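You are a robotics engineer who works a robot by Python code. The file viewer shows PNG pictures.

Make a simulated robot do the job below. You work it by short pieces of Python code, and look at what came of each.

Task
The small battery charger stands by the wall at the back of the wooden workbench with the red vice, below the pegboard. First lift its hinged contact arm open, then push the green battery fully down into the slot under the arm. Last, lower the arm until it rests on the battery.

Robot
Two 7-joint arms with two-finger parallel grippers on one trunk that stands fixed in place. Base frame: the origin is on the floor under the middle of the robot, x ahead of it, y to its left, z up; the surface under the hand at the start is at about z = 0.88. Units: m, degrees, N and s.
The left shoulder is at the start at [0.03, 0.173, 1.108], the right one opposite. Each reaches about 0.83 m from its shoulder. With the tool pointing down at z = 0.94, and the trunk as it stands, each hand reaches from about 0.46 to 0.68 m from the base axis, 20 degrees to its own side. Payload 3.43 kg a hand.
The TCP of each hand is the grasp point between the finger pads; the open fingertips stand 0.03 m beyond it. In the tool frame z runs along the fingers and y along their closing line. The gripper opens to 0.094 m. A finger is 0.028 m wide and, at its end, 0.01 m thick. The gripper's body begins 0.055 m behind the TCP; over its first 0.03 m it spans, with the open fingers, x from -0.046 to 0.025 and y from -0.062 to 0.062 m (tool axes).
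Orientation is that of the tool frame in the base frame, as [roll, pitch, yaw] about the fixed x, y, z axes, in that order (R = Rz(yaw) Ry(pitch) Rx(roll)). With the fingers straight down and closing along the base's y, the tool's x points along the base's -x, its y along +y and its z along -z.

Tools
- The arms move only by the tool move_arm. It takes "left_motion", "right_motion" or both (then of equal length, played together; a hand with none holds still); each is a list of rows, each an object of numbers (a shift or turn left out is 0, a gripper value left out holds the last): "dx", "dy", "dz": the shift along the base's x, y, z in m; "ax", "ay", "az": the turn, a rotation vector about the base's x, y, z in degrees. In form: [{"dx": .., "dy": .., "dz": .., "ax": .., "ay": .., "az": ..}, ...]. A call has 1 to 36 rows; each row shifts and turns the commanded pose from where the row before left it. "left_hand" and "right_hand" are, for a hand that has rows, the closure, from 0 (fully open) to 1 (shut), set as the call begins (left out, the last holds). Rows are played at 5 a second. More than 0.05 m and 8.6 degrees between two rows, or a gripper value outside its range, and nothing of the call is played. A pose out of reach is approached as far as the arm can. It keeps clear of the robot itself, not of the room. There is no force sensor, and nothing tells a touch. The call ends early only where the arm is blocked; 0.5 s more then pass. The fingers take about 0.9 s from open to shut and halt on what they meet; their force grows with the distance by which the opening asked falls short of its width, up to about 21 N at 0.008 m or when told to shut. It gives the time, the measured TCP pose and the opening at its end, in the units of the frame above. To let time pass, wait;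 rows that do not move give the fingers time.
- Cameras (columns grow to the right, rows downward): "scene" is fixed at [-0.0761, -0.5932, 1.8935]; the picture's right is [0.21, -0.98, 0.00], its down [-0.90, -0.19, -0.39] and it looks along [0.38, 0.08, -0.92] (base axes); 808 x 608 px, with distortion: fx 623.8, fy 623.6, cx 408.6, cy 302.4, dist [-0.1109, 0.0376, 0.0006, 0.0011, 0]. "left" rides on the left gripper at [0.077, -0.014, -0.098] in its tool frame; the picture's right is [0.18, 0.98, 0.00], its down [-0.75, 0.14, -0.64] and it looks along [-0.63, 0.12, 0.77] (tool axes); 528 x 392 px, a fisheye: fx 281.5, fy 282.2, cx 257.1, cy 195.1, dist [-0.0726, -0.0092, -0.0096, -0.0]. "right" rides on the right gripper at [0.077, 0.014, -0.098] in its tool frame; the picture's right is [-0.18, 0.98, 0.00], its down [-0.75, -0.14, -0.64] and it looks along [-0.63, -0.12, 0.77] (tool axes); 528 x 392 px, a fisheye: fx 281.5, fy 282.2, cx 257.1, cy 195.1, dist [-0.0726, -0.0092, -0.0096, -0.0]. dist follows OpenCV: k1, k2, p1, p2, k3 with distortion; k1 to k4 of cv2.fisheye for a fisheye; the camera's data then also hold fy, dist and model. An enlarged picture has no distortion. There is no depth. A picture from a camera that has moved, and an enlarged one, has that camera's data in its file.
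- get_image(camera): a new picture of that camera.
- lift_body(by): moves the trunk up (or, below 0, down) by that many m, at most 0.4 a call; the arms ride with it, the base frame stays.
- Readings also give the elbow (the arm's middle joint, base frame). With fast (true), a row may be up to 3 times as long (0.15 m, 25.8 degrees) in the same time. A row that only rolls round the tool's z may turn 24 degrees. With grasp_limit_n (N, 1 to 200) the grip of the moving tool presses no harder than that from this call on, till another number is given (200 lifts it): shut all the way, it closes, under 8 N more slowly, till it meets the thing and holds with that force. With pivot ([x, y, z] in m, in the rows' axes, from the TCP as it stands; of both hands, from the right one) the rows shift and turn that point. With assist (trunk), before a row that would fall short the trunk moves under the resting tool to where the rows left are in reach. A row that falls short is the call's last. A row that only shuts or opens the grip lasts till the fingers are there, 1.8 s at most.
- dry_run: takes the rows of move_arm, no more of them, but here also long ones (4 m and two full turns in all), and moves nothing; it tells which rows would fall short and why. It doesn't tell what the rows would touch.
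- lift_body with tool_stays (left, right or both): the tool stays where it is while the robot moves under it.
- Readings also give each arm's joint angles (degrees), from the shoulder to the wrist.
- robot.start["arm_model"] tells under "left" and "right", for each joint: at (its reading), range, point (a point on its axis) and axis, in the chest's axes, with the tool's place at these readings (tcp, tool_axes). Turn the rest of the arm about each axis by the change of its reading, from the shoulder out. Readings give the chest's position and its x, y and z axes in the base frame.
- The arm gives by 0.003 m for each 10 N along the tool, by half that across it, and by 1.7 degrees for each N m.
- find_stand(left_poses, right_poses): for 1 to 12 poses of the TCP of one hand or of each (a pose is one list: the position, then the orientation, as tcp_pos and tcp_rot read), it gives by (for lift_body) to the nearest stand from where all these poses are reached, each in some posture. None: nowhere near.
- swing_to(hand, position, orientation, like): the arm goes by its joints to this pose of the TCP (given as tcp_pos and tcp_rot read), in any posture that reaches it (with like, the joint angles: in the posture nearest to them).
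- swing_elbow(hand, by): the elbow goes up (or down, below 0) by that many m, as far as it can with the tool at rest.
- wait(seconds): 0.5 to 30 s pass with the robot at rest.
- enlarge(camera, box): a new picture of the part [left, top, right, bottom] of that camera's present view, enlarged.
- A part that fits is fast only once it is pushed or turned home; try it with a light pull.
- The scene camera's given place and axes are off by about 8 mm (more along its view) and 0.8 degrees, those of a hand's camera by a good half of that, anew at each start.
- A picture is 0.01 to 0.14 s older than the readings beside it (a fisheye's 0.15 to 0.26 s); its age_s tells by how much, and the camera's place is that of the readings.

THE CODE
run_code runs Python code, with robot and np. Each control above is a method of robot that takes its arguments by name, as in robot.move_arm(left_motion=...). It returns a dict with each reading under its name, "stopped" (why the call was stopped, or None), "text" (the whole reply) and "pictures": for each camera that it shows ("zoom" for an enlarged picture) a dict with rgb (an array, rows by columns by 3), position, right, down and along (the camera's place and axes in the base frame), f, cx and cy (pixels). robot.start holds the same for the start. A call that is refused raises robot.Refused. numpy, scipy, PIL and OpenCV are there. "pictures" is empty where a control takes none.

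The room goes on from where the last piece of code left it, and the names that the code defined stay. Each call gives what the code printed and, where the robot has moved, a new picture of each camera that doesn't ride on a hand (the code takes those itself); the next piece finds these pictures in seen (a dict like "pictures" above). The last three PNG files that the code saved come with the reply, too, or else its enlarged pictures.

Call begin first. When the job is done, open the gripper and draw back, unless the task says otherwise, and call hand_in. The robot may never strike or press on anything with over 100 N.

Request:
begin()

```text
The code runs in /workdir/runs/start0.
t: 0.0
left_tcp_pos: [0.4248, -0.0628, 1.1754]
left_tcp_rot: [-179.9, 0.0, -180.0]
left_finger_gap: 0.0942
left_joint angles: [-38.8, 34.8, -0.5, 75.3, -15.4, 82.9, 42.1]
left_elbow: [0.1953, 0.1342, 1.3851]
right_tcp_pos: [0.3853, -0.4847, 1.2113]
right_tcp_rot: [-180.0, -0.1, 179.9]
right_finger_gap: 0.0941
right_joint angles: [19.4, 15.1, -11.6, 63.7, -14.2, 91.1, -31.9]
right_elbow: [0.1373, -0.3181, 1.3772]
trunk travel left (down, up): [-0.225, 0.185]
chest position: [-0.0008, 0.0003, 1.1079]
chest axes: [[1.0, -0.0002, 0.0], [0.0002, 1.0, 0.0], [0.0, 0.0, 1.0]]
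at 0 s; pictures: scene
```

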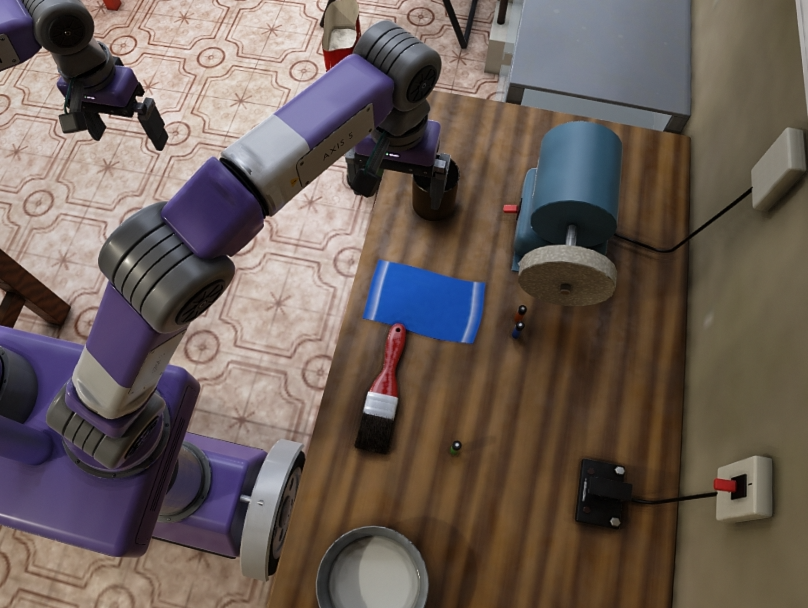

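```python
import numpy as np, cv2, json
from PIL import Image
print({k:v for k,v in robot.start.items() if k not in('pictures',)})
def save(p,name):
    Image.fromarray(p['rgb']).save(name)
r=robot.enlarge(camera='scene',box=[540,420,680,560]); z=r['pictures']['zoom']; save(z,'a.png'); print({k:v for k,v in z.items() if k!='rgb'})
r=robot.enlarge(camera='scene',box=[420,280,560,480]); save(r['pictures']['zoom'],'b.png')
r=robot.get_image(camera='right'); print(r['text']); save(r['pictures']['right'],'c.png')
print({k:v for k,v in r['pictures']['right'].items() if k!='rgb'})
```

```text
{'stopped': None, 'text': 't: 0.0\nleft_tcp_pos: [0.4248, -0.0628, 1.1754]\nleft_tcp_rot: [-179.9, 0.0, -180.0]\nleft_finger_gap: 0.0942\nleft_joint angles: [-38.8, 34.8, -0.5, 75.3, -15.4, 82.9, 42.1]\nleft_elbow: [0.1953, 0.1342, 1.3851]\nright_tcp_pos: [0.3853, -0.4847, 1.2113]\nright_tcp_rot: [-180.0, -0.1, 179.9]\nright_finger_gap: 0.0941\nright_joint angles: [19.4, 15.1, -11.6, 63.7, -14.2, 91.1, -31.9]\nright_elbow: [0.1373, -0.3181, 1.3772]\ntrunk travel left (down, up): [-0.225, 0.185]\nchest position: [-0.0008, 0.0003, 1.1079]\nchest axes: [[1.0, -0.0002, 0.0], [0.0002, 1.0, 0.0], [0.0, 0.0, 1.0]]', 't': 0.0, 'left_tcp_pos': [0.4248, -0.0628, 1.1754], 'left_tcp_rot': [-179.9, 0.0, -180.0], 'left_finger_gap': 0.0942, 'left_joint angles': [-38.8, 34.8, -0.5, 75.3, -15.4, 82.9, 42.1], 'left_elbow': [0.1953, 0.1342, 1.3851], 'right_tcp_pos': [0.3853, -0.4847, 1.2113], 'right_tcp_rot': [-180.0, -0.1, 179.9], 'right_finger_gap': 0.0941, 'right_joint angles': [19.4, 15.1, -11.6, 63.7, -14.2, 91.1, -31.9], 'right_elbow': [0.1373, -0.3181, 1.3772], 'trunk travel left (down, up)': [-0.225, 0.185], 'chest position': [-0.0008, 0.0003, 1.1079], 'chest axes': [[1.0, -0.0002, 0.0], [0.0002, 1.0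, 0.0], [0.0, 0.0, 1.0]], 'arm_model': {'left': {'at': [-38.79, 34.8, -0.45, 75.29, -15.44, 82.94, 42.06], 'range': [[-129.0, 129.0], [-84.0, 118.0], [-147.0, 147.0], [2.0, 147.0], [-164.0, 164.0], [-115.0, 115.0], [-172.0, 172.0]], 'point': [[0.03, 0.1192, -0.1485], [0.03, 0.1734, 0.0], [0.073, 0.1682, 0.0865], [0.1963, 0.1321, 0.2754], [0.2759, 0.073, 0.2976], [0.4251, -0.0616, 0.2728], [0.425, -0.0616, 0.2028]], 'axis': [[0.0, 0.3429, 0.9394], [0.6264, 0.7322, -0.2673], [-0.4448, 0.0542, -0.894], [0.6214, 0.7376, -0.2644], [-0.7369, 0.6648, 0.1229], [0.6699, 0.7425, -0.0002], [0.0001, 0.0001, 1.0]], 'slides': [False, False, False, False, False, False, False], 'tcp': [0.425, -0.0616, 0.0678], 'tool_axes': [[-1.0, -0.0001, 0.0001], [-0.0001, 1.0, -0.0001], [-0.0001, -0.0001, -1.0]]}, 'right': {'at': [19.42, 15.09, -11.6, 63.74, -14.16, 91.05, -31.89], 'range': [[-129.0, 129.0], [-84.0, 118.0], [-147.0, 147.0], [2.0, 147.0], [-164.0, 164.0], [-115.0, 115.0], [-172.0, 172.0]], 'point': [[0.03, -0.1192, -0.1485], [0.03, -0.1734, 0.0], [0.0537, -0.2133, 0.0849], [0.1384, -0.3201, 0.2682], [0.2141, -0.3775, 0.3044], [0.3858, -0.4845, 0.3081], [0.3859, -0.4844, 0.2381]], 'axis': [[0.0, 0.3429, -0.9394], [0.3325, 0.8859, 0.3234], [0.2454, -0.4124, 0.8773], [0.5088, 0.8251, 0.2455], [0.8486, -0.5287, 0.0185], [0.5288, 0.8487, 0.001], [0.0006, 0.0008, -1.0]], 'slides': [False, False, False, False, False, False, False], 'tcp': [0.3859, -0.4843, 0.1031], 'tool_axes': [[-1.0, 0.0006, -0.0006], [0.0006, 1.0, 0.0008], [0.0006, 0.0008, -1.0]]}}}
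{'position': array([-0.0761, -0.5932,  1.8935]), 'right': array([ 0.2056, -0.9786,  0.    ]), 'down': array([-0.9002, -0.1891, -0.3922]), 'along': array([ 0.3839,  0.0806, -0.9199]), 'f': 2559.7, 'cx': -444.7, 'cy': -486.6, 'age_s': 0.073}
taken
{'position': array([ 0.3089, -0.4696,  1.3089]), 'right': array([0.1838, 0.983 , 0.0019]), 'down': array([ 0.7536, -0.1422,  0.6418]), 'along': array([ 0.6311, -0.1165, -0.7669]), 'f': 281.5, 'cx': 257.1, 'cy': 195.1, 'fy': 282.2, 'dist': array([-0.0726, -0.0092, -0.0096, -0.    ]), 'model': 'fisheye', 'age_s': 0.226}
at 0 s; pictures: a.png, b.png, c.png
```

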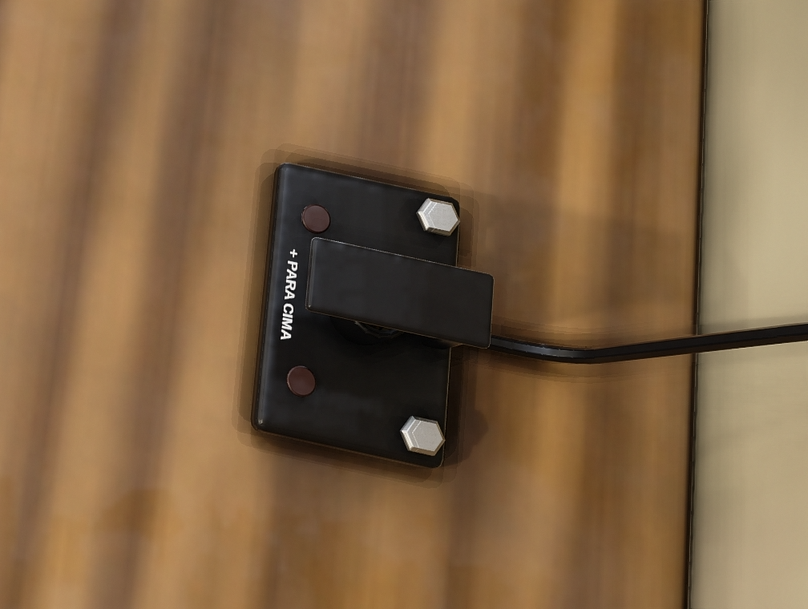

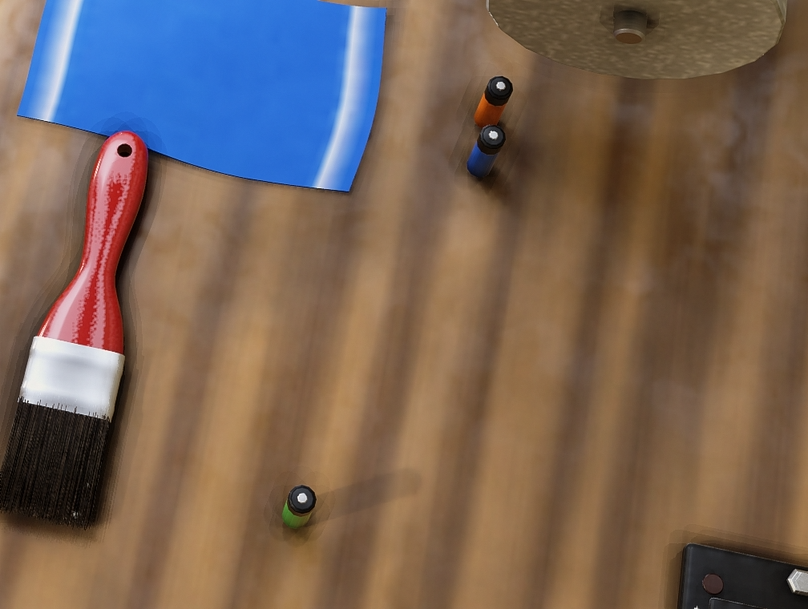

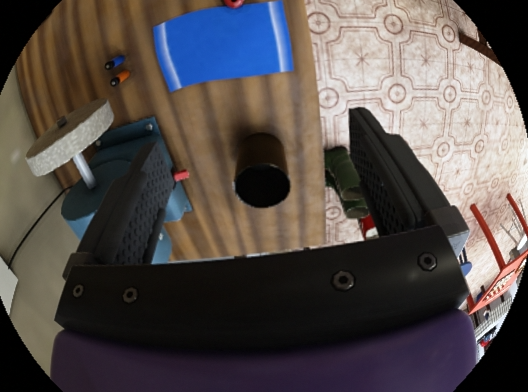

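```python
from scipy.spatial.transform import Rotation as Rot
def ray(p,u,v):
    f=p['f']; fy=p.get('fy',f)
    K=np.array([[f,0,p['cx']],[0,fy,p['cy']],[0,0,1.]])
    pt=np.array([[[u,v]]],float)
    if p.get('dist') is not None and 'dist' in p:
        if p.get('model')=='fisheye': x,y=cv2.fisheye.undistortPoints(pt,K,np.array(p['dist'],float).reshape(4,1))[0,0]
        else: x,y=cv2.undistortPoints(pt,K,np.array(p['dist'],float))[0,0]
    else: x,y=(u-p['cx'])/f,(v-p['cy'])/fy
    d=p['right']*x+p['down']*y+p['along']
    return np.array(p['position'],float),d/np.linalg.norm(d)
def onz(p,u,v,z):
    o,d=ray(p,u,v); return o+d*(z-o[2])/d[2]
def proj(p,P):
    P=np.array(P,float).reshape(-1,3)-p['position']
    Q=np.stack([P@p['right'],P@p['down'],P@p['along']],1)
    f=p['f']; fy=p.get('fy',f)
    K=np.array([[f,0,p['cx']],[0,fy,p['cy']],[0,0,1.]])
    if p.get('dist') is not None:
        if p.get('model')=='fisheye': return cv2.fisheye.projectPoints(Q.reshape(-1,1,3),np.zeros(3),np.zeros(3),K,np.array(p['dist'],float).reshape(4,1))[0].reshape(-1,2)
        return cv2.projectPoints(Q,np.zeros(3),np.zeros(3),K,np.array(p['dist'],float))[0].reshape(-1,2)
    return Q[:,:2]/Q[:,2:]*[f,fy]+[p['cx'],p['cy']]
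def tri(*obs):
    A=np.zeros((3,3));b=np.zeros(3);L=[]
    for p,u,v in obs:
        o,d=ray(p,u,v);M=np.eye(3)-np.outer(d,d);A+=M;b+=M@o;L.append((o,M))
    X=np.linalg.solve(A,b)
    return X,[round(float(np.linalg.norm(M@(X-o))),4) for o,M in L]
np.set_printoptions(precision=4,suppress=True)
S=robot.start['pictures']['scene']; RC=r['pictures']['right']
print({k:v for k,v in S.items() if k!='rgb'})
for n,(u,v) in dict(green=(455,450),chA=(578,459),chB=(575,520),chC=(627,529),orange=(519,322),blue=(516,334),wall1=(690,140),wall2=(675,590),edge1=(375,205),edge2=(270,600),bowl=(373,580),brush=(385,400),cup=(435,205),sock=(720,490)).items(): print(n,onz(S,u,v,.88))
print('orange top',tri((S,522.5,309),(RC,114,82)))
print('blue top',tri((S,520.5,326),(RC,109,65)))
print('cloth',tri((S,487,283),(RC,171,90)),tri((S,474,343),(RC,154,27)),tri((S,378,260),(RC,293,70)))
```

```text
{'position': array([-0.0761, -0.5932,  1.8935]), 'right': array([ 0.2056, -0.9786,  0.    ]), 'down': array([-0.9002, -0.1891, -0.3922]), 'along': array([ 0.3839,  0.0806, -0.9199]), 'f': 623.8, 'cx': 408.6, 'cy': 302.4, 'fy': 623.6, 'dist': array([-0.1109,  0.0376,  0.0006,  0.0011,  0.    ]), 'model': 'radial', 'age_s': 0.073}
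green [ 0.1088 -0.6308  0.88  ]
chA [ 0.1339 -0.8286  0.88  ]
chB [ 0.0382 -0.835   0.88  ]
chC [ 0.04   -0.9176  0.88  ]
orange [ 0.3501 -0.7009  0.88  ]
blue [ 0.3269 -0.6989  0.88  ]
wall1 [ 0.8203 -0.9945  0.88  ]
wall2 [-0.0364 -0.9998  0.88  ]
edge1 [ 0.5306 -0.4006  0.88  ]
edge2 [-0.1723 -0.4001  0.88  ]
bowl [-0.1107 -0.5453  0.88  ]
brush [ 0.1664 -0.5022  0.88  ]
cup [ 0.5539 -0.5121  0.88  ]
sock [ 0.1281 -1.0635  0.88  ]
orange top (array([ 0.3579, -0.7001,  0.9266]), [0.003, 0.003])
blue top (array([ 0.3277, -0.7013,  0.9232]), [0.0026, 0.0026])
cloth (array([ 0.4174, -0.6348,  0.8717]), [0.0006, 0.0006]) (array([ 0.298 , -0.6309,  0.8751]), [0.0007, 0.0007]) (array([ 0.4304, -0.4301,  0.8547]), [0.0015, 0.0015])
at 0 s; pictures: none, as the robot has not moved
```

```python
state={'last':robot.start}
def upd(r):
    if 'right_tcp_pos' in r: state['last']=r
    return r
def cur():
    r=state['last']; return np.array(r['right_tcp_pos']),Rot.from_euler('xyz',r['right_tcp_rot'],degrees=True)
cmd={'p':cur()[0],'R':cur()[1]}
def rows_to(p0,R0,p1,R1,step=0.03,astep=6,nmin=1):
    dp=np.array(p1)-p0; rv=(R1*R0.inv()).as_rotvec(degrees=True)
    n=max(nmin,int(np.ceil(np.linalg.norm(dp)/step-1e-9)),int(np.ceil(np.linalg.norm(rv)/astep-1e-9)))
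    return [dict(dx=float(dp[0]/n),dy=float(dp[1]/n),dz=float(dp[2]/n),ax=float(rv[0]/n),ay=float(rv[1]/n),az=float(rv[2]/n)) for _ in range(n)]
def brief(r):
    print('t',r.get('t'),'pos',r.get('right_tcp_pos'),'rot',r.get('right_tcp_rot'),'gap',r.get('right_finger_gap'),'q',r.get('right_joint angles'),'elbow',r.get('right_elbow'),'chest',r.get('chest position'),'stopped',r.get('stopped'))
def Rtool(tilt,yaw=0,flip=False):
    # fingers lean toward -y by tilt; close along x; camera on the robot's side (flip: on the wall side / top)
    M=np.array([[0,1,0],[1,0,0],[0,0,-1.]]).T
    R=Rot.from_euler('z',yaw,degrees=True)*Rot.from_euler('x',-tilt,degrees=True)*Rot.from_matrix(M)
    if flip: R=R*Rot.from_euler('z',180,degrees=True)
    return R
print(Rtool(30).as_matrix())
def dry(p,R,**k):
    p0,R0=cur(); rr=robot.dry_run(right_motion=rows_to(p0,R0,p,R,step=0.05,astep=8)); print(rr['text'])
dry([0.1,-0.66,1.12],Rtool(0))
def eul(R): return [float(a) for a in R.as_euler('xyz',degrees=True)]
for flip in (False,True):
  for t in (20,30,40,50,60):
    print(flip,t,robot.find_stand(right_poses=[[0.085,-0.865,0.95]+eul(Rtool(t,0,flip))])['text'])
```

```text
[[ 0.     1.     0.   ]
 [ 0.866  0.    -0.5  ]
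 [-0.5    0.    -0.866]]
every row is in reach
False 20 by: None
False 30 by: 0.0
False 40 by: 0.0
False 50 by: 0.0
False 60 by: 0.0
True 20 by: None
True 30 by: 0.0
True 40 by: 0.0
True 50 by: 0.0
True 60 by: 0.0
at 0 s; pictures: scene
```

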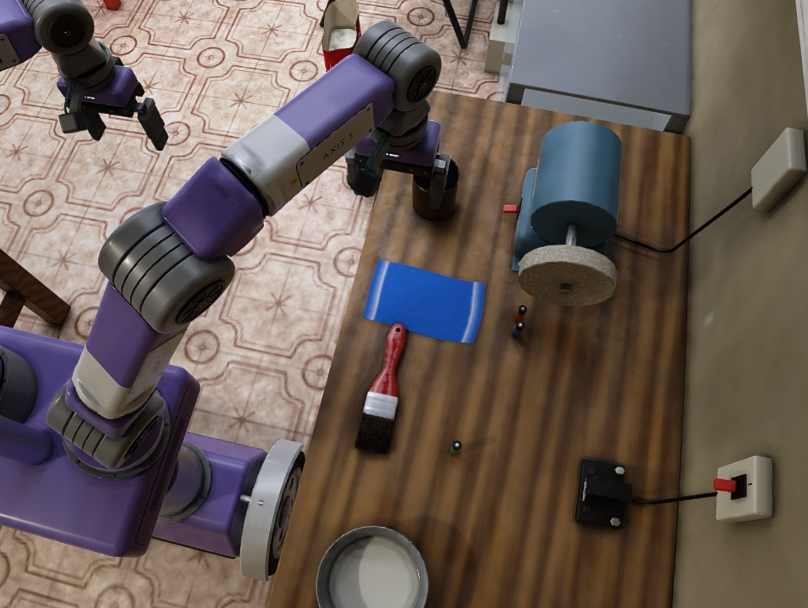

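```python
def goto(p,R=None,step=0.03,astep=6,hand=None,nmin=1,**kw):
    if R is None: R=cmd['R']
    rows=rows_to(cmd['p'],cmd['R'],p,R,step,astep,nmin)
    for i in range(0,len(rows),36):
        k=dict(kw)
        if hand is not None: k['right_hand']=hand
        r=upd(robot.move_arm(right_motion=rows[i:i+36],**k))
        if r['stopped']: break
    if r['stopped']:
        cmd['p'],cmd['R']=cur(); print(r['text'])
    else: cmd['p'],cmd['R']=np.array(p,float),R
    brief(r); return r
P={}
def shot(name,cam='right',box=None,sv=True):
    if box is None: p=robot.get_image(camera=cam)['pictures'][cam]
    else: p=robot.enlarge(camera=cam,box=[int(b) for b in box])['pictures']['zoom']
    P[name]=p
    if sv: save(p,name+'.png')
    return p
goto([0.1,-0.66,1.12],Rtool(0))
robot.wait(seconds=0.5)
shot('v1')
```

```text
t 3.5 pos [0.0992, -0.6597, 1.1201] rot [179.8, -0.1, 90.0] gap 0.0941 q [50.6, 13.2, -37.7, 73.9, 7.2, 75.5, 3.2] elbow [0.0746, -0.3658, 1.3671] chest [-0.0008, 0.0005, 1.1079] stopped None
at 4 s; pictures: scene, v1.png
```

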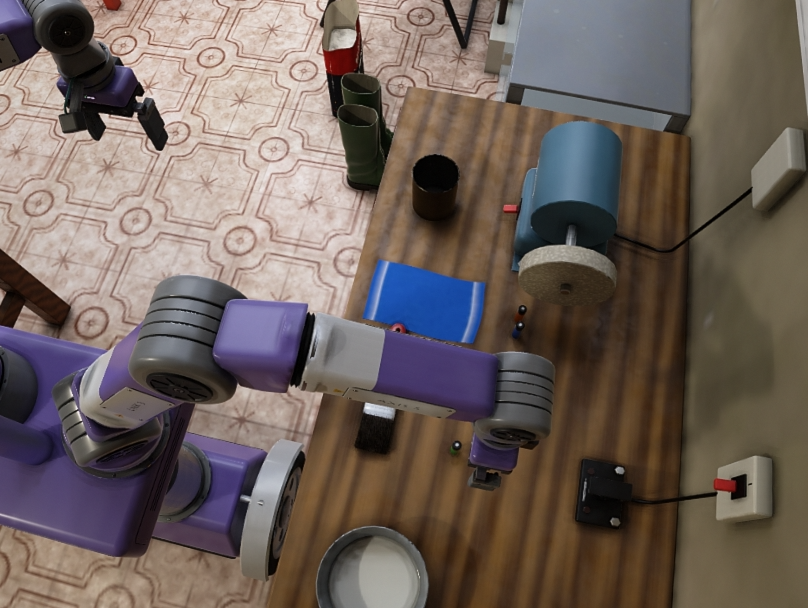

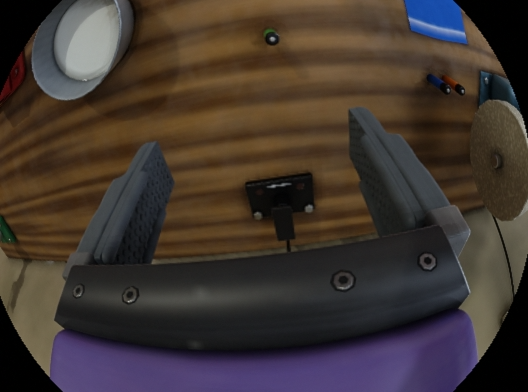

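```python
shot('v1z',box=[225,160,335,250]); shot('v1b',box=[235,10,305,62]); shot('s1b',cam='scene',box=[405,410,505,485])
```

```text
at 4 s; pictures: v1z.png, v1b.png, s1b.png
```

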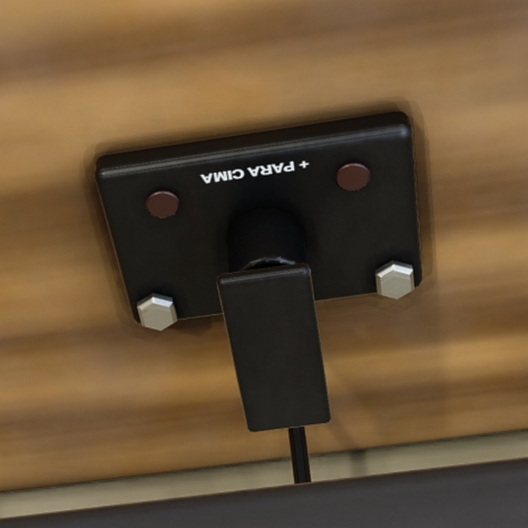

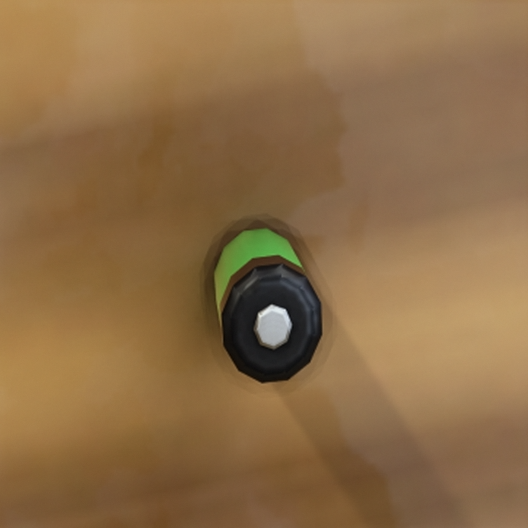

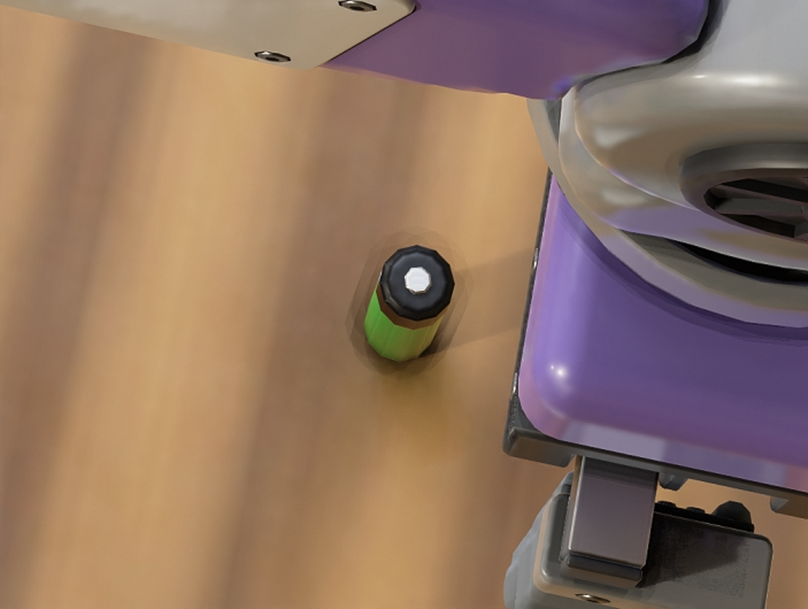

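```python
def zoomat(name,X,half=60,cam='right'):
    p=shot(name+'_full',cam=cam,sv=False); u,v=proj(p,X)[0]
    H,W=p['rgb'].shape[:2]
    u=min(max(u,half),W-half); v=min(max(v,half),H-half)
    return shot(name,cam=cam,box=[u-half,v-half,u+half,v+half])
print(tri((P['v1b'],273,326),(P['s1b'],417,279)))
P['s0']=z
for n,a,b in [('boltA',(395,280),(438,215)),('boltB',(157,312),(423,435)),('ledA',(353,177),(316,218)),('ledB',(162,204),(301,380)),('armFA',(309,268),(312,238)),('armFB',(218,278),(306,310)),('armBA',(330,421),(494,275)),('armBB',(248,431),(490,348))]:
    print(n,tri((P['v1z'],*a),(z,*b)))
goto([0.09,-0.78,1.02],Rtool(15))
robot.wait(seconds=0.5)
zoomat('v2',[0.085,-0.87,0.915],70)
dry([0.17,-0.79,1.01],Rtool(15,-50))
dry([0.0,-0.79,1.01],Rtool(15,50))
```

```text
(array([ 0.1259, -0.6347,  0.8415]), [0.0011, 0.0011])
boltA (array([ 0.1351, -0.8973,  0.8873]), [0.0074, 0.0074])
boltB (array([ 0.0525, -0.8997,  0.8838]), [0.0059, 0.0059])
ledA (array([ 0.1252, -0.8536,  0.8815]), [0.0073, 0.0073])
ledB (array([ 0.0629, -0.8546,  0.8793]), [0.0056, 0.0056])
armFA (array([ 0.1068, -0.8384,  0.9386]), [0.0072, 0.0072])
armFB (array([ 0.0809, -0.8397,  0.9359]), [0.0065, 0.0065])
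armBA (array([ 0.1065, -0.9022,  0.9422]), [0.007, 0.007])
armBB (array([ 0.0806, -0.9031,  0.9411]), [0.0065, 0.0065])
t 5.7 pos [0.0882, -0.782, 1.0195] rot [179.8, 15.1, 89.9] gap 0.0941 q [64.3, 32.4, -34.0, 61.9, 20.4, 55.4, -4.9] elbow [0.0973, -0.4361, 1.2854] chest [-0.0008, 0.0002, 1.1079] stopped None
every row is in reach
every row is in reach
at 6 s; pictures: scene, v2.png
```

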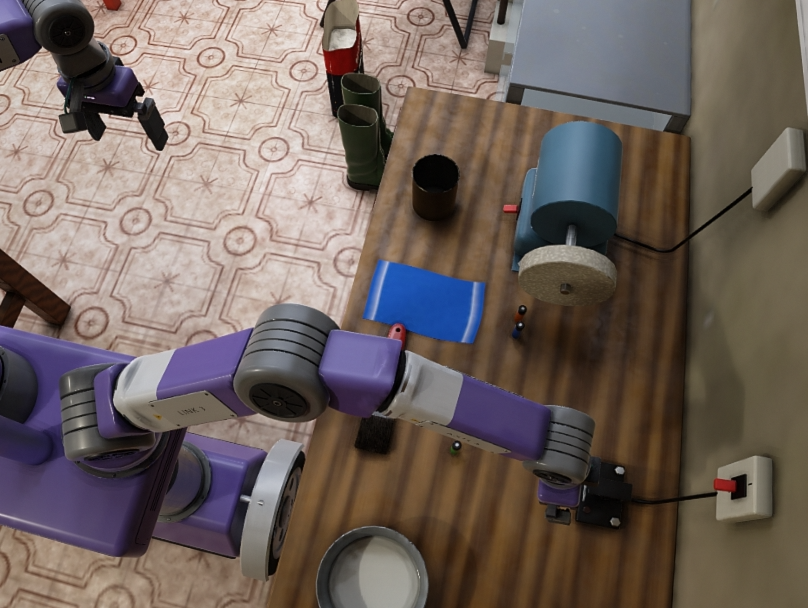

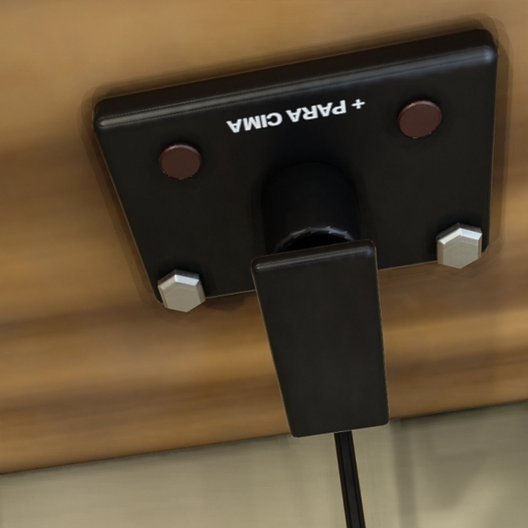

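```python
goto([0.16,-0.80,1.01],Rtool(15,-55))
robot.wait(seconds=0.5)
zoomat('v3',[0.085,-0.87,0.915],75)
goto([0.09,-0.78,1.03],Rtool(15))
goto([0.02,-0.80,1.01],Rtool(15,50))
robot.wait(seconds=0.5)
zoomat('v4',[0.085,-0.87,0.915],75)
save(P['v4_full'],'v4_full.png')
```

```text
t 8.6 pos [0.158, -0.7982, 1.0092] rot [180.0, 15.4, 37.2] gap 0.0941 q [66.5, 57.5, -47.9, 13.4, 24.6, 86.9, 64.5] elbow [0.1179, -0.4814, 1.1611] chest [0.0003, 0.0004, 1.1093] stopped None
t 11.5 pos [0.089, -0.7778, 1.0296] rot [180.0, 15.4, 92.5] gap 0.0941 q [64.1, 30.6, -33.7, 63.1, 19.9, 55.3, -7.6] elbow [0.0952, -0.4318, 1.2931] chest [0.0001, 0.0001, 1.1089] stopped None
t 13.7 pos [0.0171, -0.7988, 1.0088] rot [179.9, 15.1, 142.3] gap 0.0941 q [89.7, 40.6, -15.8, 43.3, 28.3, 71.0, -66.9] elbow [0.0256, -0.4724, 1.2407] chest [0.0002, 0.0001, 1.1089] stopped None
at 14 s; pictures: scene, v3.png, v4.png, v4_full.png
```

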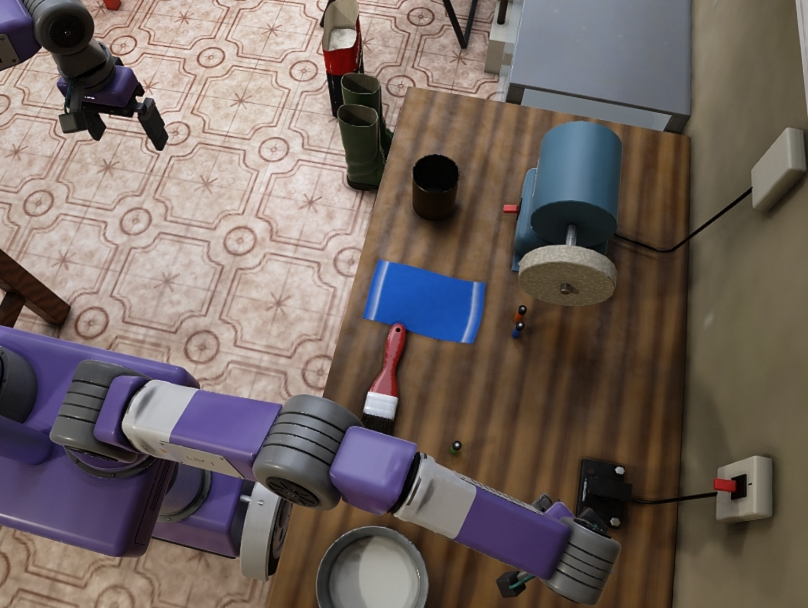

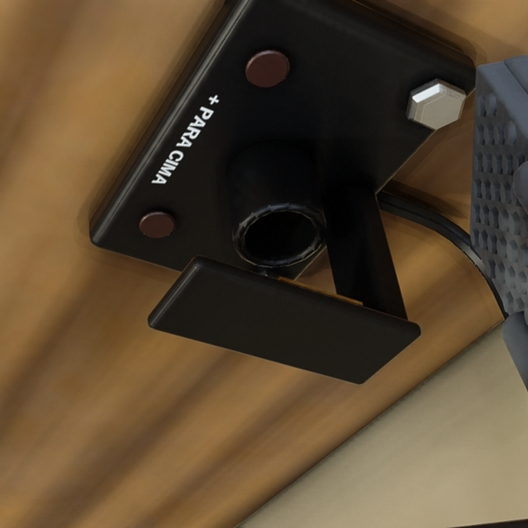

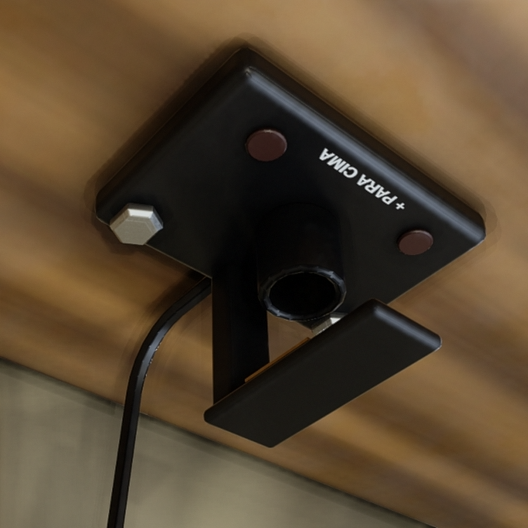

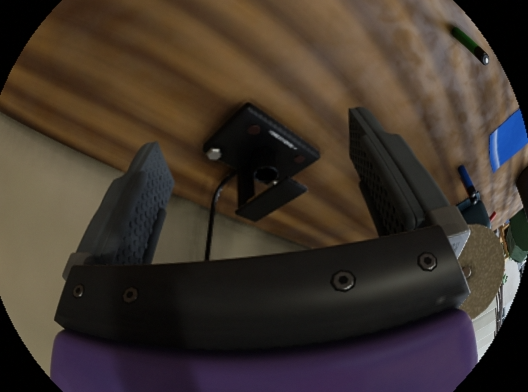

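```python
def view(name,box=None,sc=2,g=0.55,out=None,marks=None,grid=50):
    p=P[name]; im=p['rgb']
    if box is None: box=[0,0,im.shape[1],im.shape[0]]
    a=(255*(im[box[1]:box[3],box[0]:box[2]]/255.)**g).astype(np.uint8)
    a=np.ascontiguousarray(cv2.resize(a,None,fx=sc,fy=sc,interpolation=cv2.INTER_CUBIC))
    def T(u,v): return (int(round((u-box[0]+.5)*sc-.5)),int(round((v-box[1]+.5)*sc-.5)))
    if grid:
        for u in range((box[0]//grid+1)*grid,box[2],grid):
            x=T(u,0)[0]; cv2.line(a,(x,0),(x,8),(255,255,0),1); cv2.putText(a,str(u),(x-12,20),0,0.4,(255,255,0),1)
        for v in range((box[1]//grid+1)*grid,box[3],grid):
            y=T(0,v)[1]; cv2.line(a,(0,y),(8,y),(255,255,0),1); cv2.putText(a,str(v),(10,y+4),0,0.4,(255,255,0),1)
    if marks is not None:
        for u,v in proj(p,marks): cv2.circle(a,T(u,v),1,(255,0,0),-1)
    Image.fromarray(a).save(out or name+'_v.png')
for n in('v2','v3','v4'): view(n)
```

```text
at 14 s; pictures: v2_v.png, v3_v.png, v4_v.png
```

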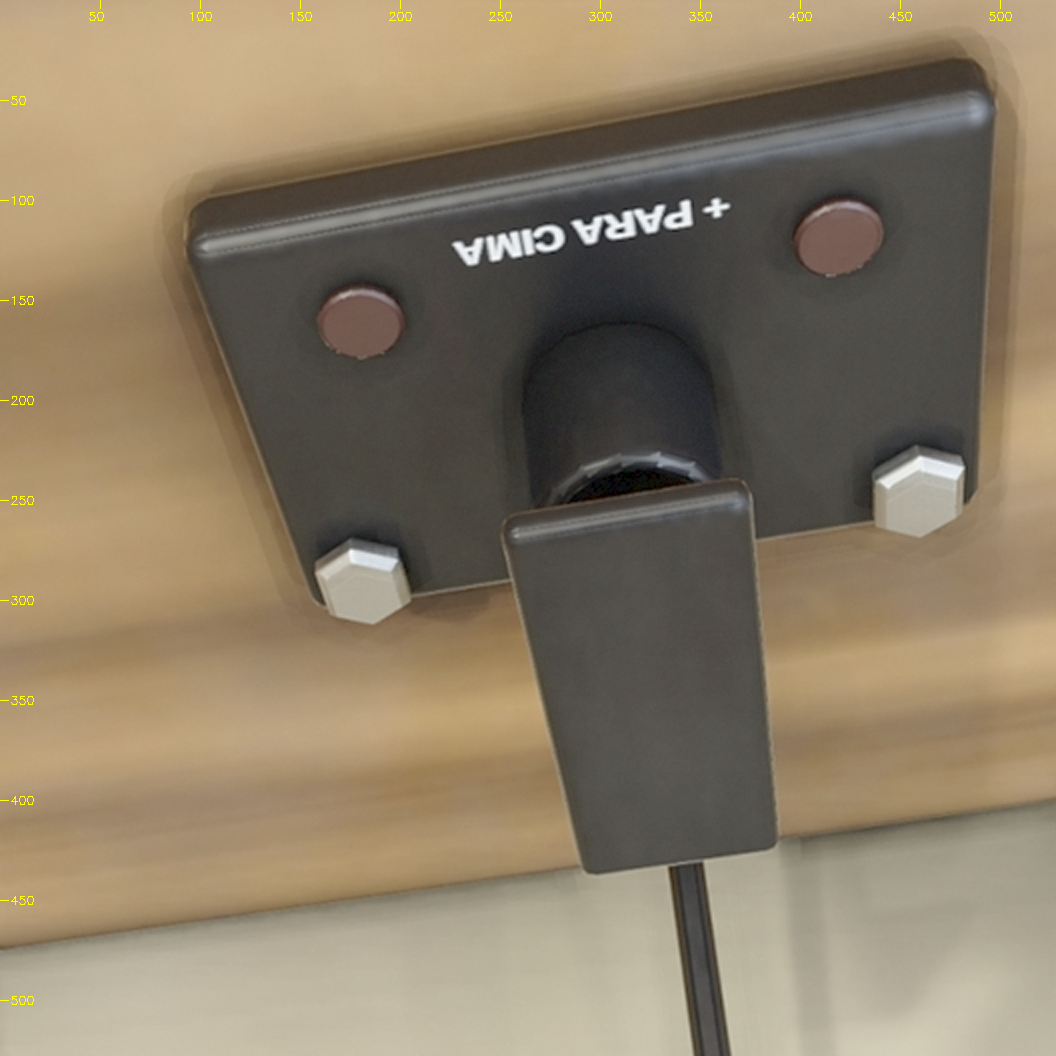

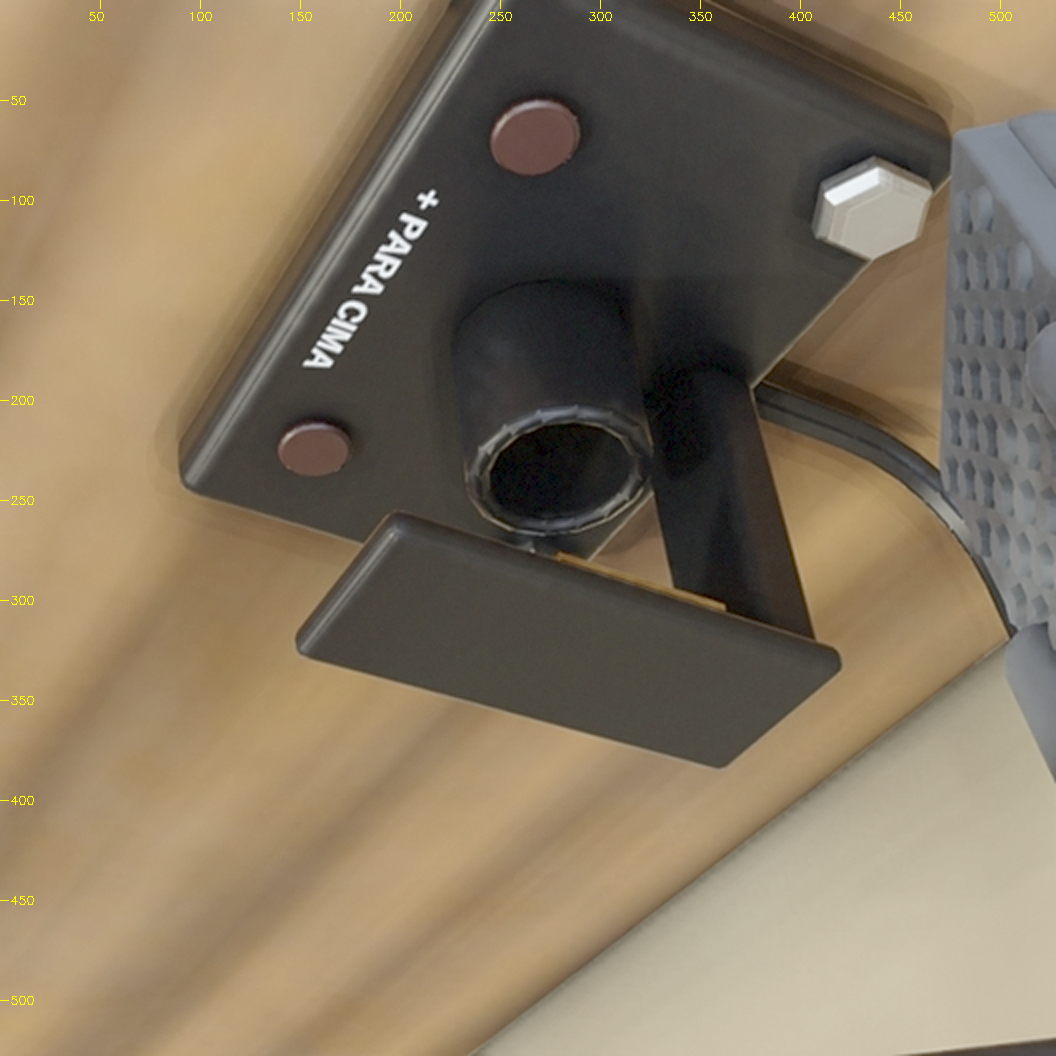

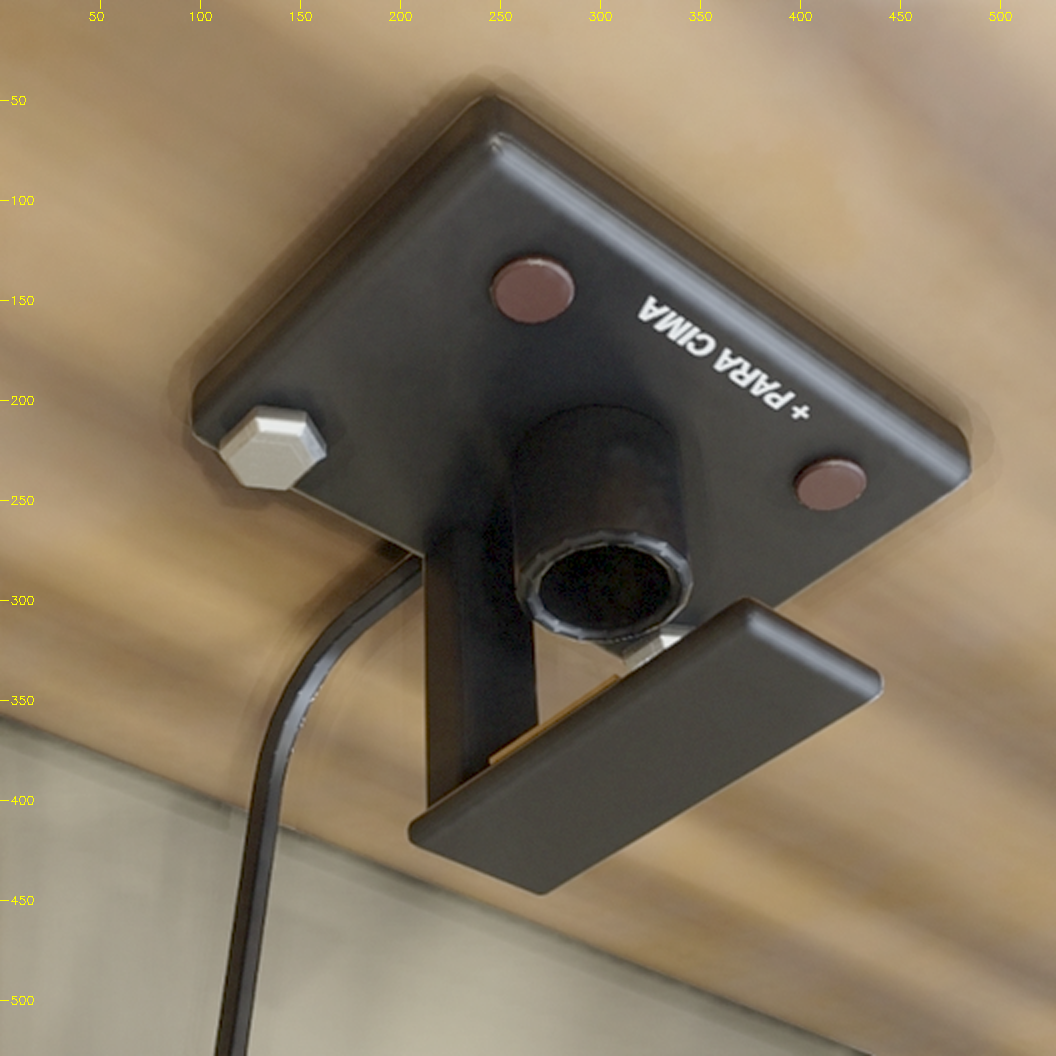

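```python
from scipy.optimize import least_squares
def full_of(n):
    return {'v1z':'v1','v1b':'v1'}.get(n, n+'_full' if n+'_full' in P else n)
def h(u,v): return ((u+.5)/2-.5,(v+.5)/2-.5)
OBS={
'v2':dict(plus=h(716,208),ledA=h(838,238),ledB=h(360,323),boltA=h(918,503),boltB=h(365,596),aFA=h(745,497),aFB=h(513,537),aBA=h(775,848),aBB=h(585,873)),
'v3':dict(plus=h(428,199),ledA=h(535,138),ledB=h(314,450),boltA=h(873,220),sock=h(561,471),aFA=h(398,530),aFB=h(302,650),aBA=h(836,665),aBB=h(722,766)),
'v4':dict(plus=h(800,412),ledA=h(830,486),ledB=h(532,291),boltB=h(271,461),sock=h(606,586),aFB=h(752,617),aFA=h(878,690),aBB=h(413,836),aBA=h(541,892)),
'v1z':dict(plus=(303.5,164),ledA=(353,177.5),ledB=(162,204.5),boltA=(395,283),boltB=(157,315)),
's0':dict(plus=(293,253),ledA=(316,218),ledB=(301,380),boltA=(438,215),boltB=(423,435)),
'v1b':dict(bat=(273,326)),'s1b':dict(bat=(417,279)),'v4_full':dict(bat=(485,60)),
}
def corr(n,x,dp=None):
    p=dict(P[n])
    if n.startswith('s'): F=S; c=x[6:12]
    else: F=P[full_of(n)]; c=x[:6]
    A=np.stack([F['right'],F['down'],F['along']],1)
    Rr=Rot.from_rotvec(A@c[3:6]); pos=p['position']+A@c[:3]
    if dp is not None: Rr=Rot.from_rotvec(dp[3:])*Rr; pos=pos+dp[:3]
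    p['position']=pos
    for k in('right','down','along'): p[k]=Rr.apply(p[k])
    return p
def BA(OBS,verbose=True):
    names=sorted({k for o in OBS.values() for k in o if sum(k in o2 for o2 in OBS.values())>1})
    X0=[tri(*[(P[n],*o[k]) for n,o in OBS.items() if k in o])[0] for k in names]
    vs=sorted({full_of(n) for n in OBS if not n.startswith('s')})
    def res(x):
        X=dict(zip(names,x[12:12+3*len(names)].reshape(-1,3))); D=dict(zip(vs,x[12+3*len(names):].reshape(-1,6))); out=[]
        for n,o in OBS.items():
            p=corr(n,x,D.get(full_of(n)))
            for k,uv in o.items():
                if k in X:
                    s=3 if k.startswith('a') else 1
                    out+=list((proj(p,X[k])[0]-uv)/s)
        out+=list(x[:3]/0.003)+list(x[3:6]/0.006)+list(x[6:9]/0.007)+list(x[9:12]/0.01)
        for d in D.values(): out+=list(d[:3]/0.0006)+list(d[3:]/0.002)
        return np.array(out)
    x0=np.concatenate([np.zeros(12),np.ravel(X0),np.zeros(6*len(vs))])
    s=least_squares(res,x0,x_scale=0.001)
    X=dict(zip(names,s.x[12:12+3*len(names)].reshape(-1,3))); D=dict(zip(vs,s.x[12+3*len(names):].reshape(-1,6)))
    C=np.sqrt(np.diag(np.linalg.inv(s.jac.T@s.jac)))
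    if verbose:
        print('cost',s.cost,len(s.fun),'cam',s.x[:6],'+-',C[:6],'scene',s.x[6:12])
        for i,k in enumerate(names): print(k,X[k],C[12+3*i:15+3*i])
        for k in D: print(k,D[k])
    return s.x[:12],X,D
CX,X,D=BA(OBS)
```

```text
cost 13.468382718101672 116 cam [ 0.0018  0.0025  0.0086 -0.0009 -0.0004  0.0013] +- [0.0012 0.0027 0.0016 0.0036 0.0039 0.0046] scene [-0.0003 -0.007  -0.0037  0.0089  0.0028 -0.0006]
aBA [ 0.1128 -0.8989  0.9496] [0.001  0.0011 0.0034]
aBB [ 0.0885 -0.899   0.9494] [0.001  0.0011 0.0034]
aFA [ 0.113  -0.8356  0.9494] [0.0009 0.0009 0.0034]
aFB [ 0.0891 -0.8354  0.9497] [0.0009 0.0009 0.0034]
bat [ 0.1237 -0.6304  0.9299] [0.0011 0.0016 0.0036]
boltA [ 0.1409 -0.8949  0.8978] [0.0009 0.0009 0.0037]
boltB [ 0.0604 -0.8951  0.8979] [0.0009 0.0009 0.0036]
ledA [ 0.1312 -0.8497  0.8946] [0.0008 0.0007 0.0036]
ledB [ 0.0705 -0.8495  0.8946] [0.0008 0.0007 0.0036]
plus [ 0.1166 -0.8427  0.8934] [0.0008 0.0007 0.0036]
sock [ 0.1009 -0.8699  0.917 ] [0.0008 0.0007 0.0035]
v1 [-0.0001  0.0003  0.      0.0002  0.0008  0.0005]
v2_full [ 0.0001 -0.0002  0.      0.0002 -0.0006 -0.0001]
v3_full [-0.0003 -0.     -0.0001 -0.0001  0.0001 -0.0006]
v4_full [ 0.0002 -0.      0.      0.     -0.0005  0.0002]
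at 14 s; pictures: none, as the robot has not moved
```

```python
cmd['p'],cmd['R']=cur()
TP={}
def zoomat(name,X,half=60,cam='right'):
    p=shot(name+'_full',cam=cam,sv=False); TP[name]=cur(); u,v=proj(p,X)[0]
    H,W=p['rgb'].shape[:2]
    u=min(max(u,half),W-half); v=min(max(v,half),H-half)
    return shot(name,cam=cam,box=[u-half,v-half,u+half,v+half])
def go(p,R=None,**k):
    cmd['p'],cmd['R']=cur() if k.pop('sync',True) else (cmd['p'],cmd['R'])
    return goto(p,R,**k)
shot('sc_cam',cam='scene',box=[470,480,640,608])
go([0.10,-0.78,1.04],Rtool(15))
go([0.10,-0.79,1.01],Rtool(45))
robot.wait(seconds=0.5)
zoomat('v5',[0.10,-0.87,0.915],75)
save(P['v5_full'],'v5_full.png')
```

```text
t 16.4 pos [0.0992, -0.7794, 1.0416] rot [180.0, 15.0, 90.0] gap 0.0941 q [63.0, 30.9, -33.8, 60.3, 17.9, 58.0, -2.2] elbow [0.096, -0.4298, 1.2945] chest [0.0001, 0.0001, 1.1089] stopped None
t 17.8 pos [0.1016, -0.7887, 1.008] rot [180.0, 45.3, 90.0] gap 0.0941 q [58.0, 22.6, -29.6, 93.3, 18.5, 1.9, -6.8] elbow [0.0978, -0.4044, 1.3298] chest [0.0001, 0.0001, 1.1089] stopped None
at 18 s; pictures: scene, sc_cam.png, v5.png, v5_full.png
```

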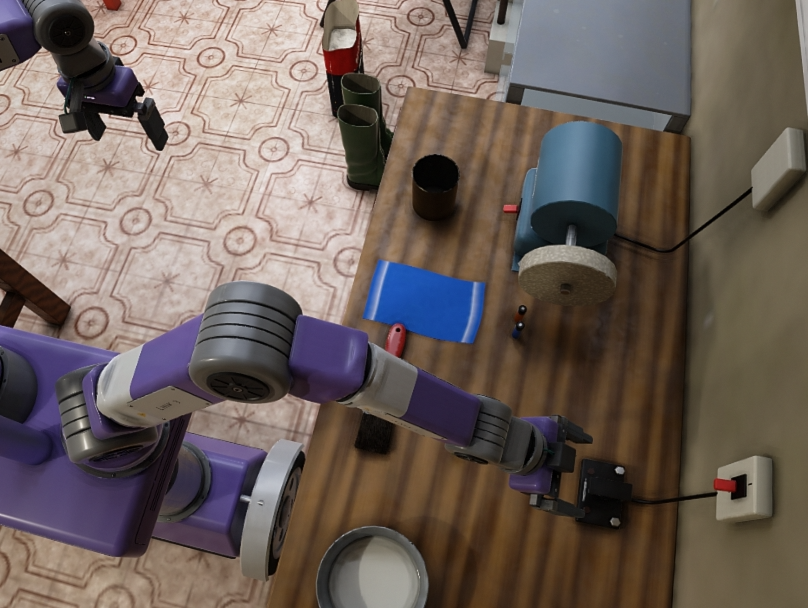

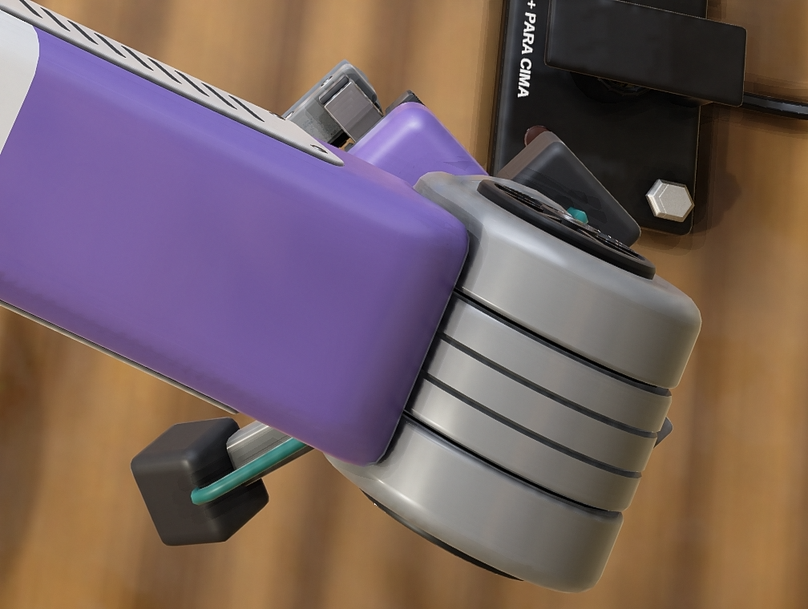

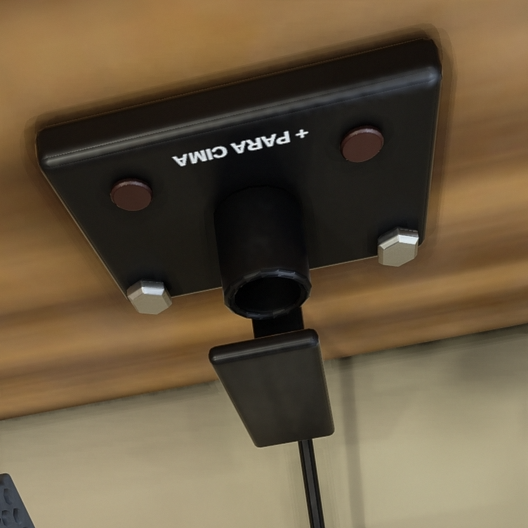

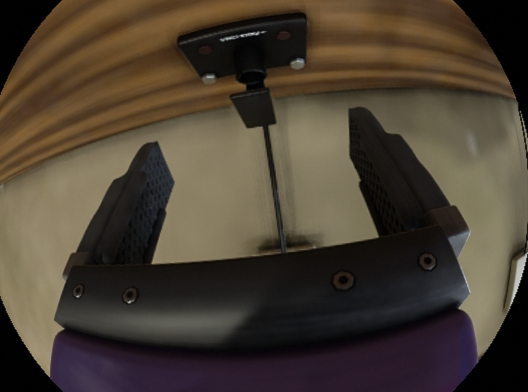

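```python
G={}
def grip(c,**k):
    r=upd(robot.move_arm(right_motion=[{}],right_hand=c,**k)); r=upd(robot.wait(seconds=0.6)); brief(r); return r
def fshot(name,box):
    shot(name+'_full',sv=False); TP[name]=cur(); G[name]=state['last']['right_finger_gap']; shot(name,box=box)
fshot('f0L',[115,120,215,220]); fshot('f0R',[315,85,415,185])
grip(0.5); fshot('f5',[180,70,350,240])
grip(0.85); fshot('f8',[215,95,315,195])
grip(1.0); fshot('f10',[215,95,315,195])
ims=[P[n]['rgb'] for n in('f0L','f0R','f5','f8')]
a=np.vstack([np.hstack(ims[:2]),np.hstack(ims[2:])]); Image.fromarray((255*(a/255.)**.6).astype(np.uint8)).save('m.png')
view('f10'); view('v5')
```

```text
t 19.8 pos [0.1013, -0.789, 1.0084] rot [-179.9, 45.2, 90.0] gap 0.0468 q [58.1, 22.6, -29.5, 93.1, 18.5, 2.1, -6.8] elbow [0.0978, -0.4044, 1.3298] chest [0.0002, 0.0001, 1.1089] stopped None
t 21.2 pos [0.1013, -0.789, 1.0084] rot [-179.9, 45.2, 90.0] gap 0.0134 q [58.1, 22.6, -29.5, 93.1, 18.5, 2.1, -6.8] elbow [0.0978, -0.4044, 1.3298] chest [0.0002, 0.0001, 1.1089] stopped None
t 22.6 pos [0.1013, -0.789, 1.0084] rot [-179.9, 45.2, 90.0] gap 0.0001 q [58.1, 22.6, -29.5, 93.1, 18.5, 2.1, -6.8] elbow [0.0978, -0.4044, 1.3298] chest [0.0002, 0.0001, 1.1089] stopped None
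at 23 s; pictures: scene, m.png, f10_v.png, v5_v.png
```

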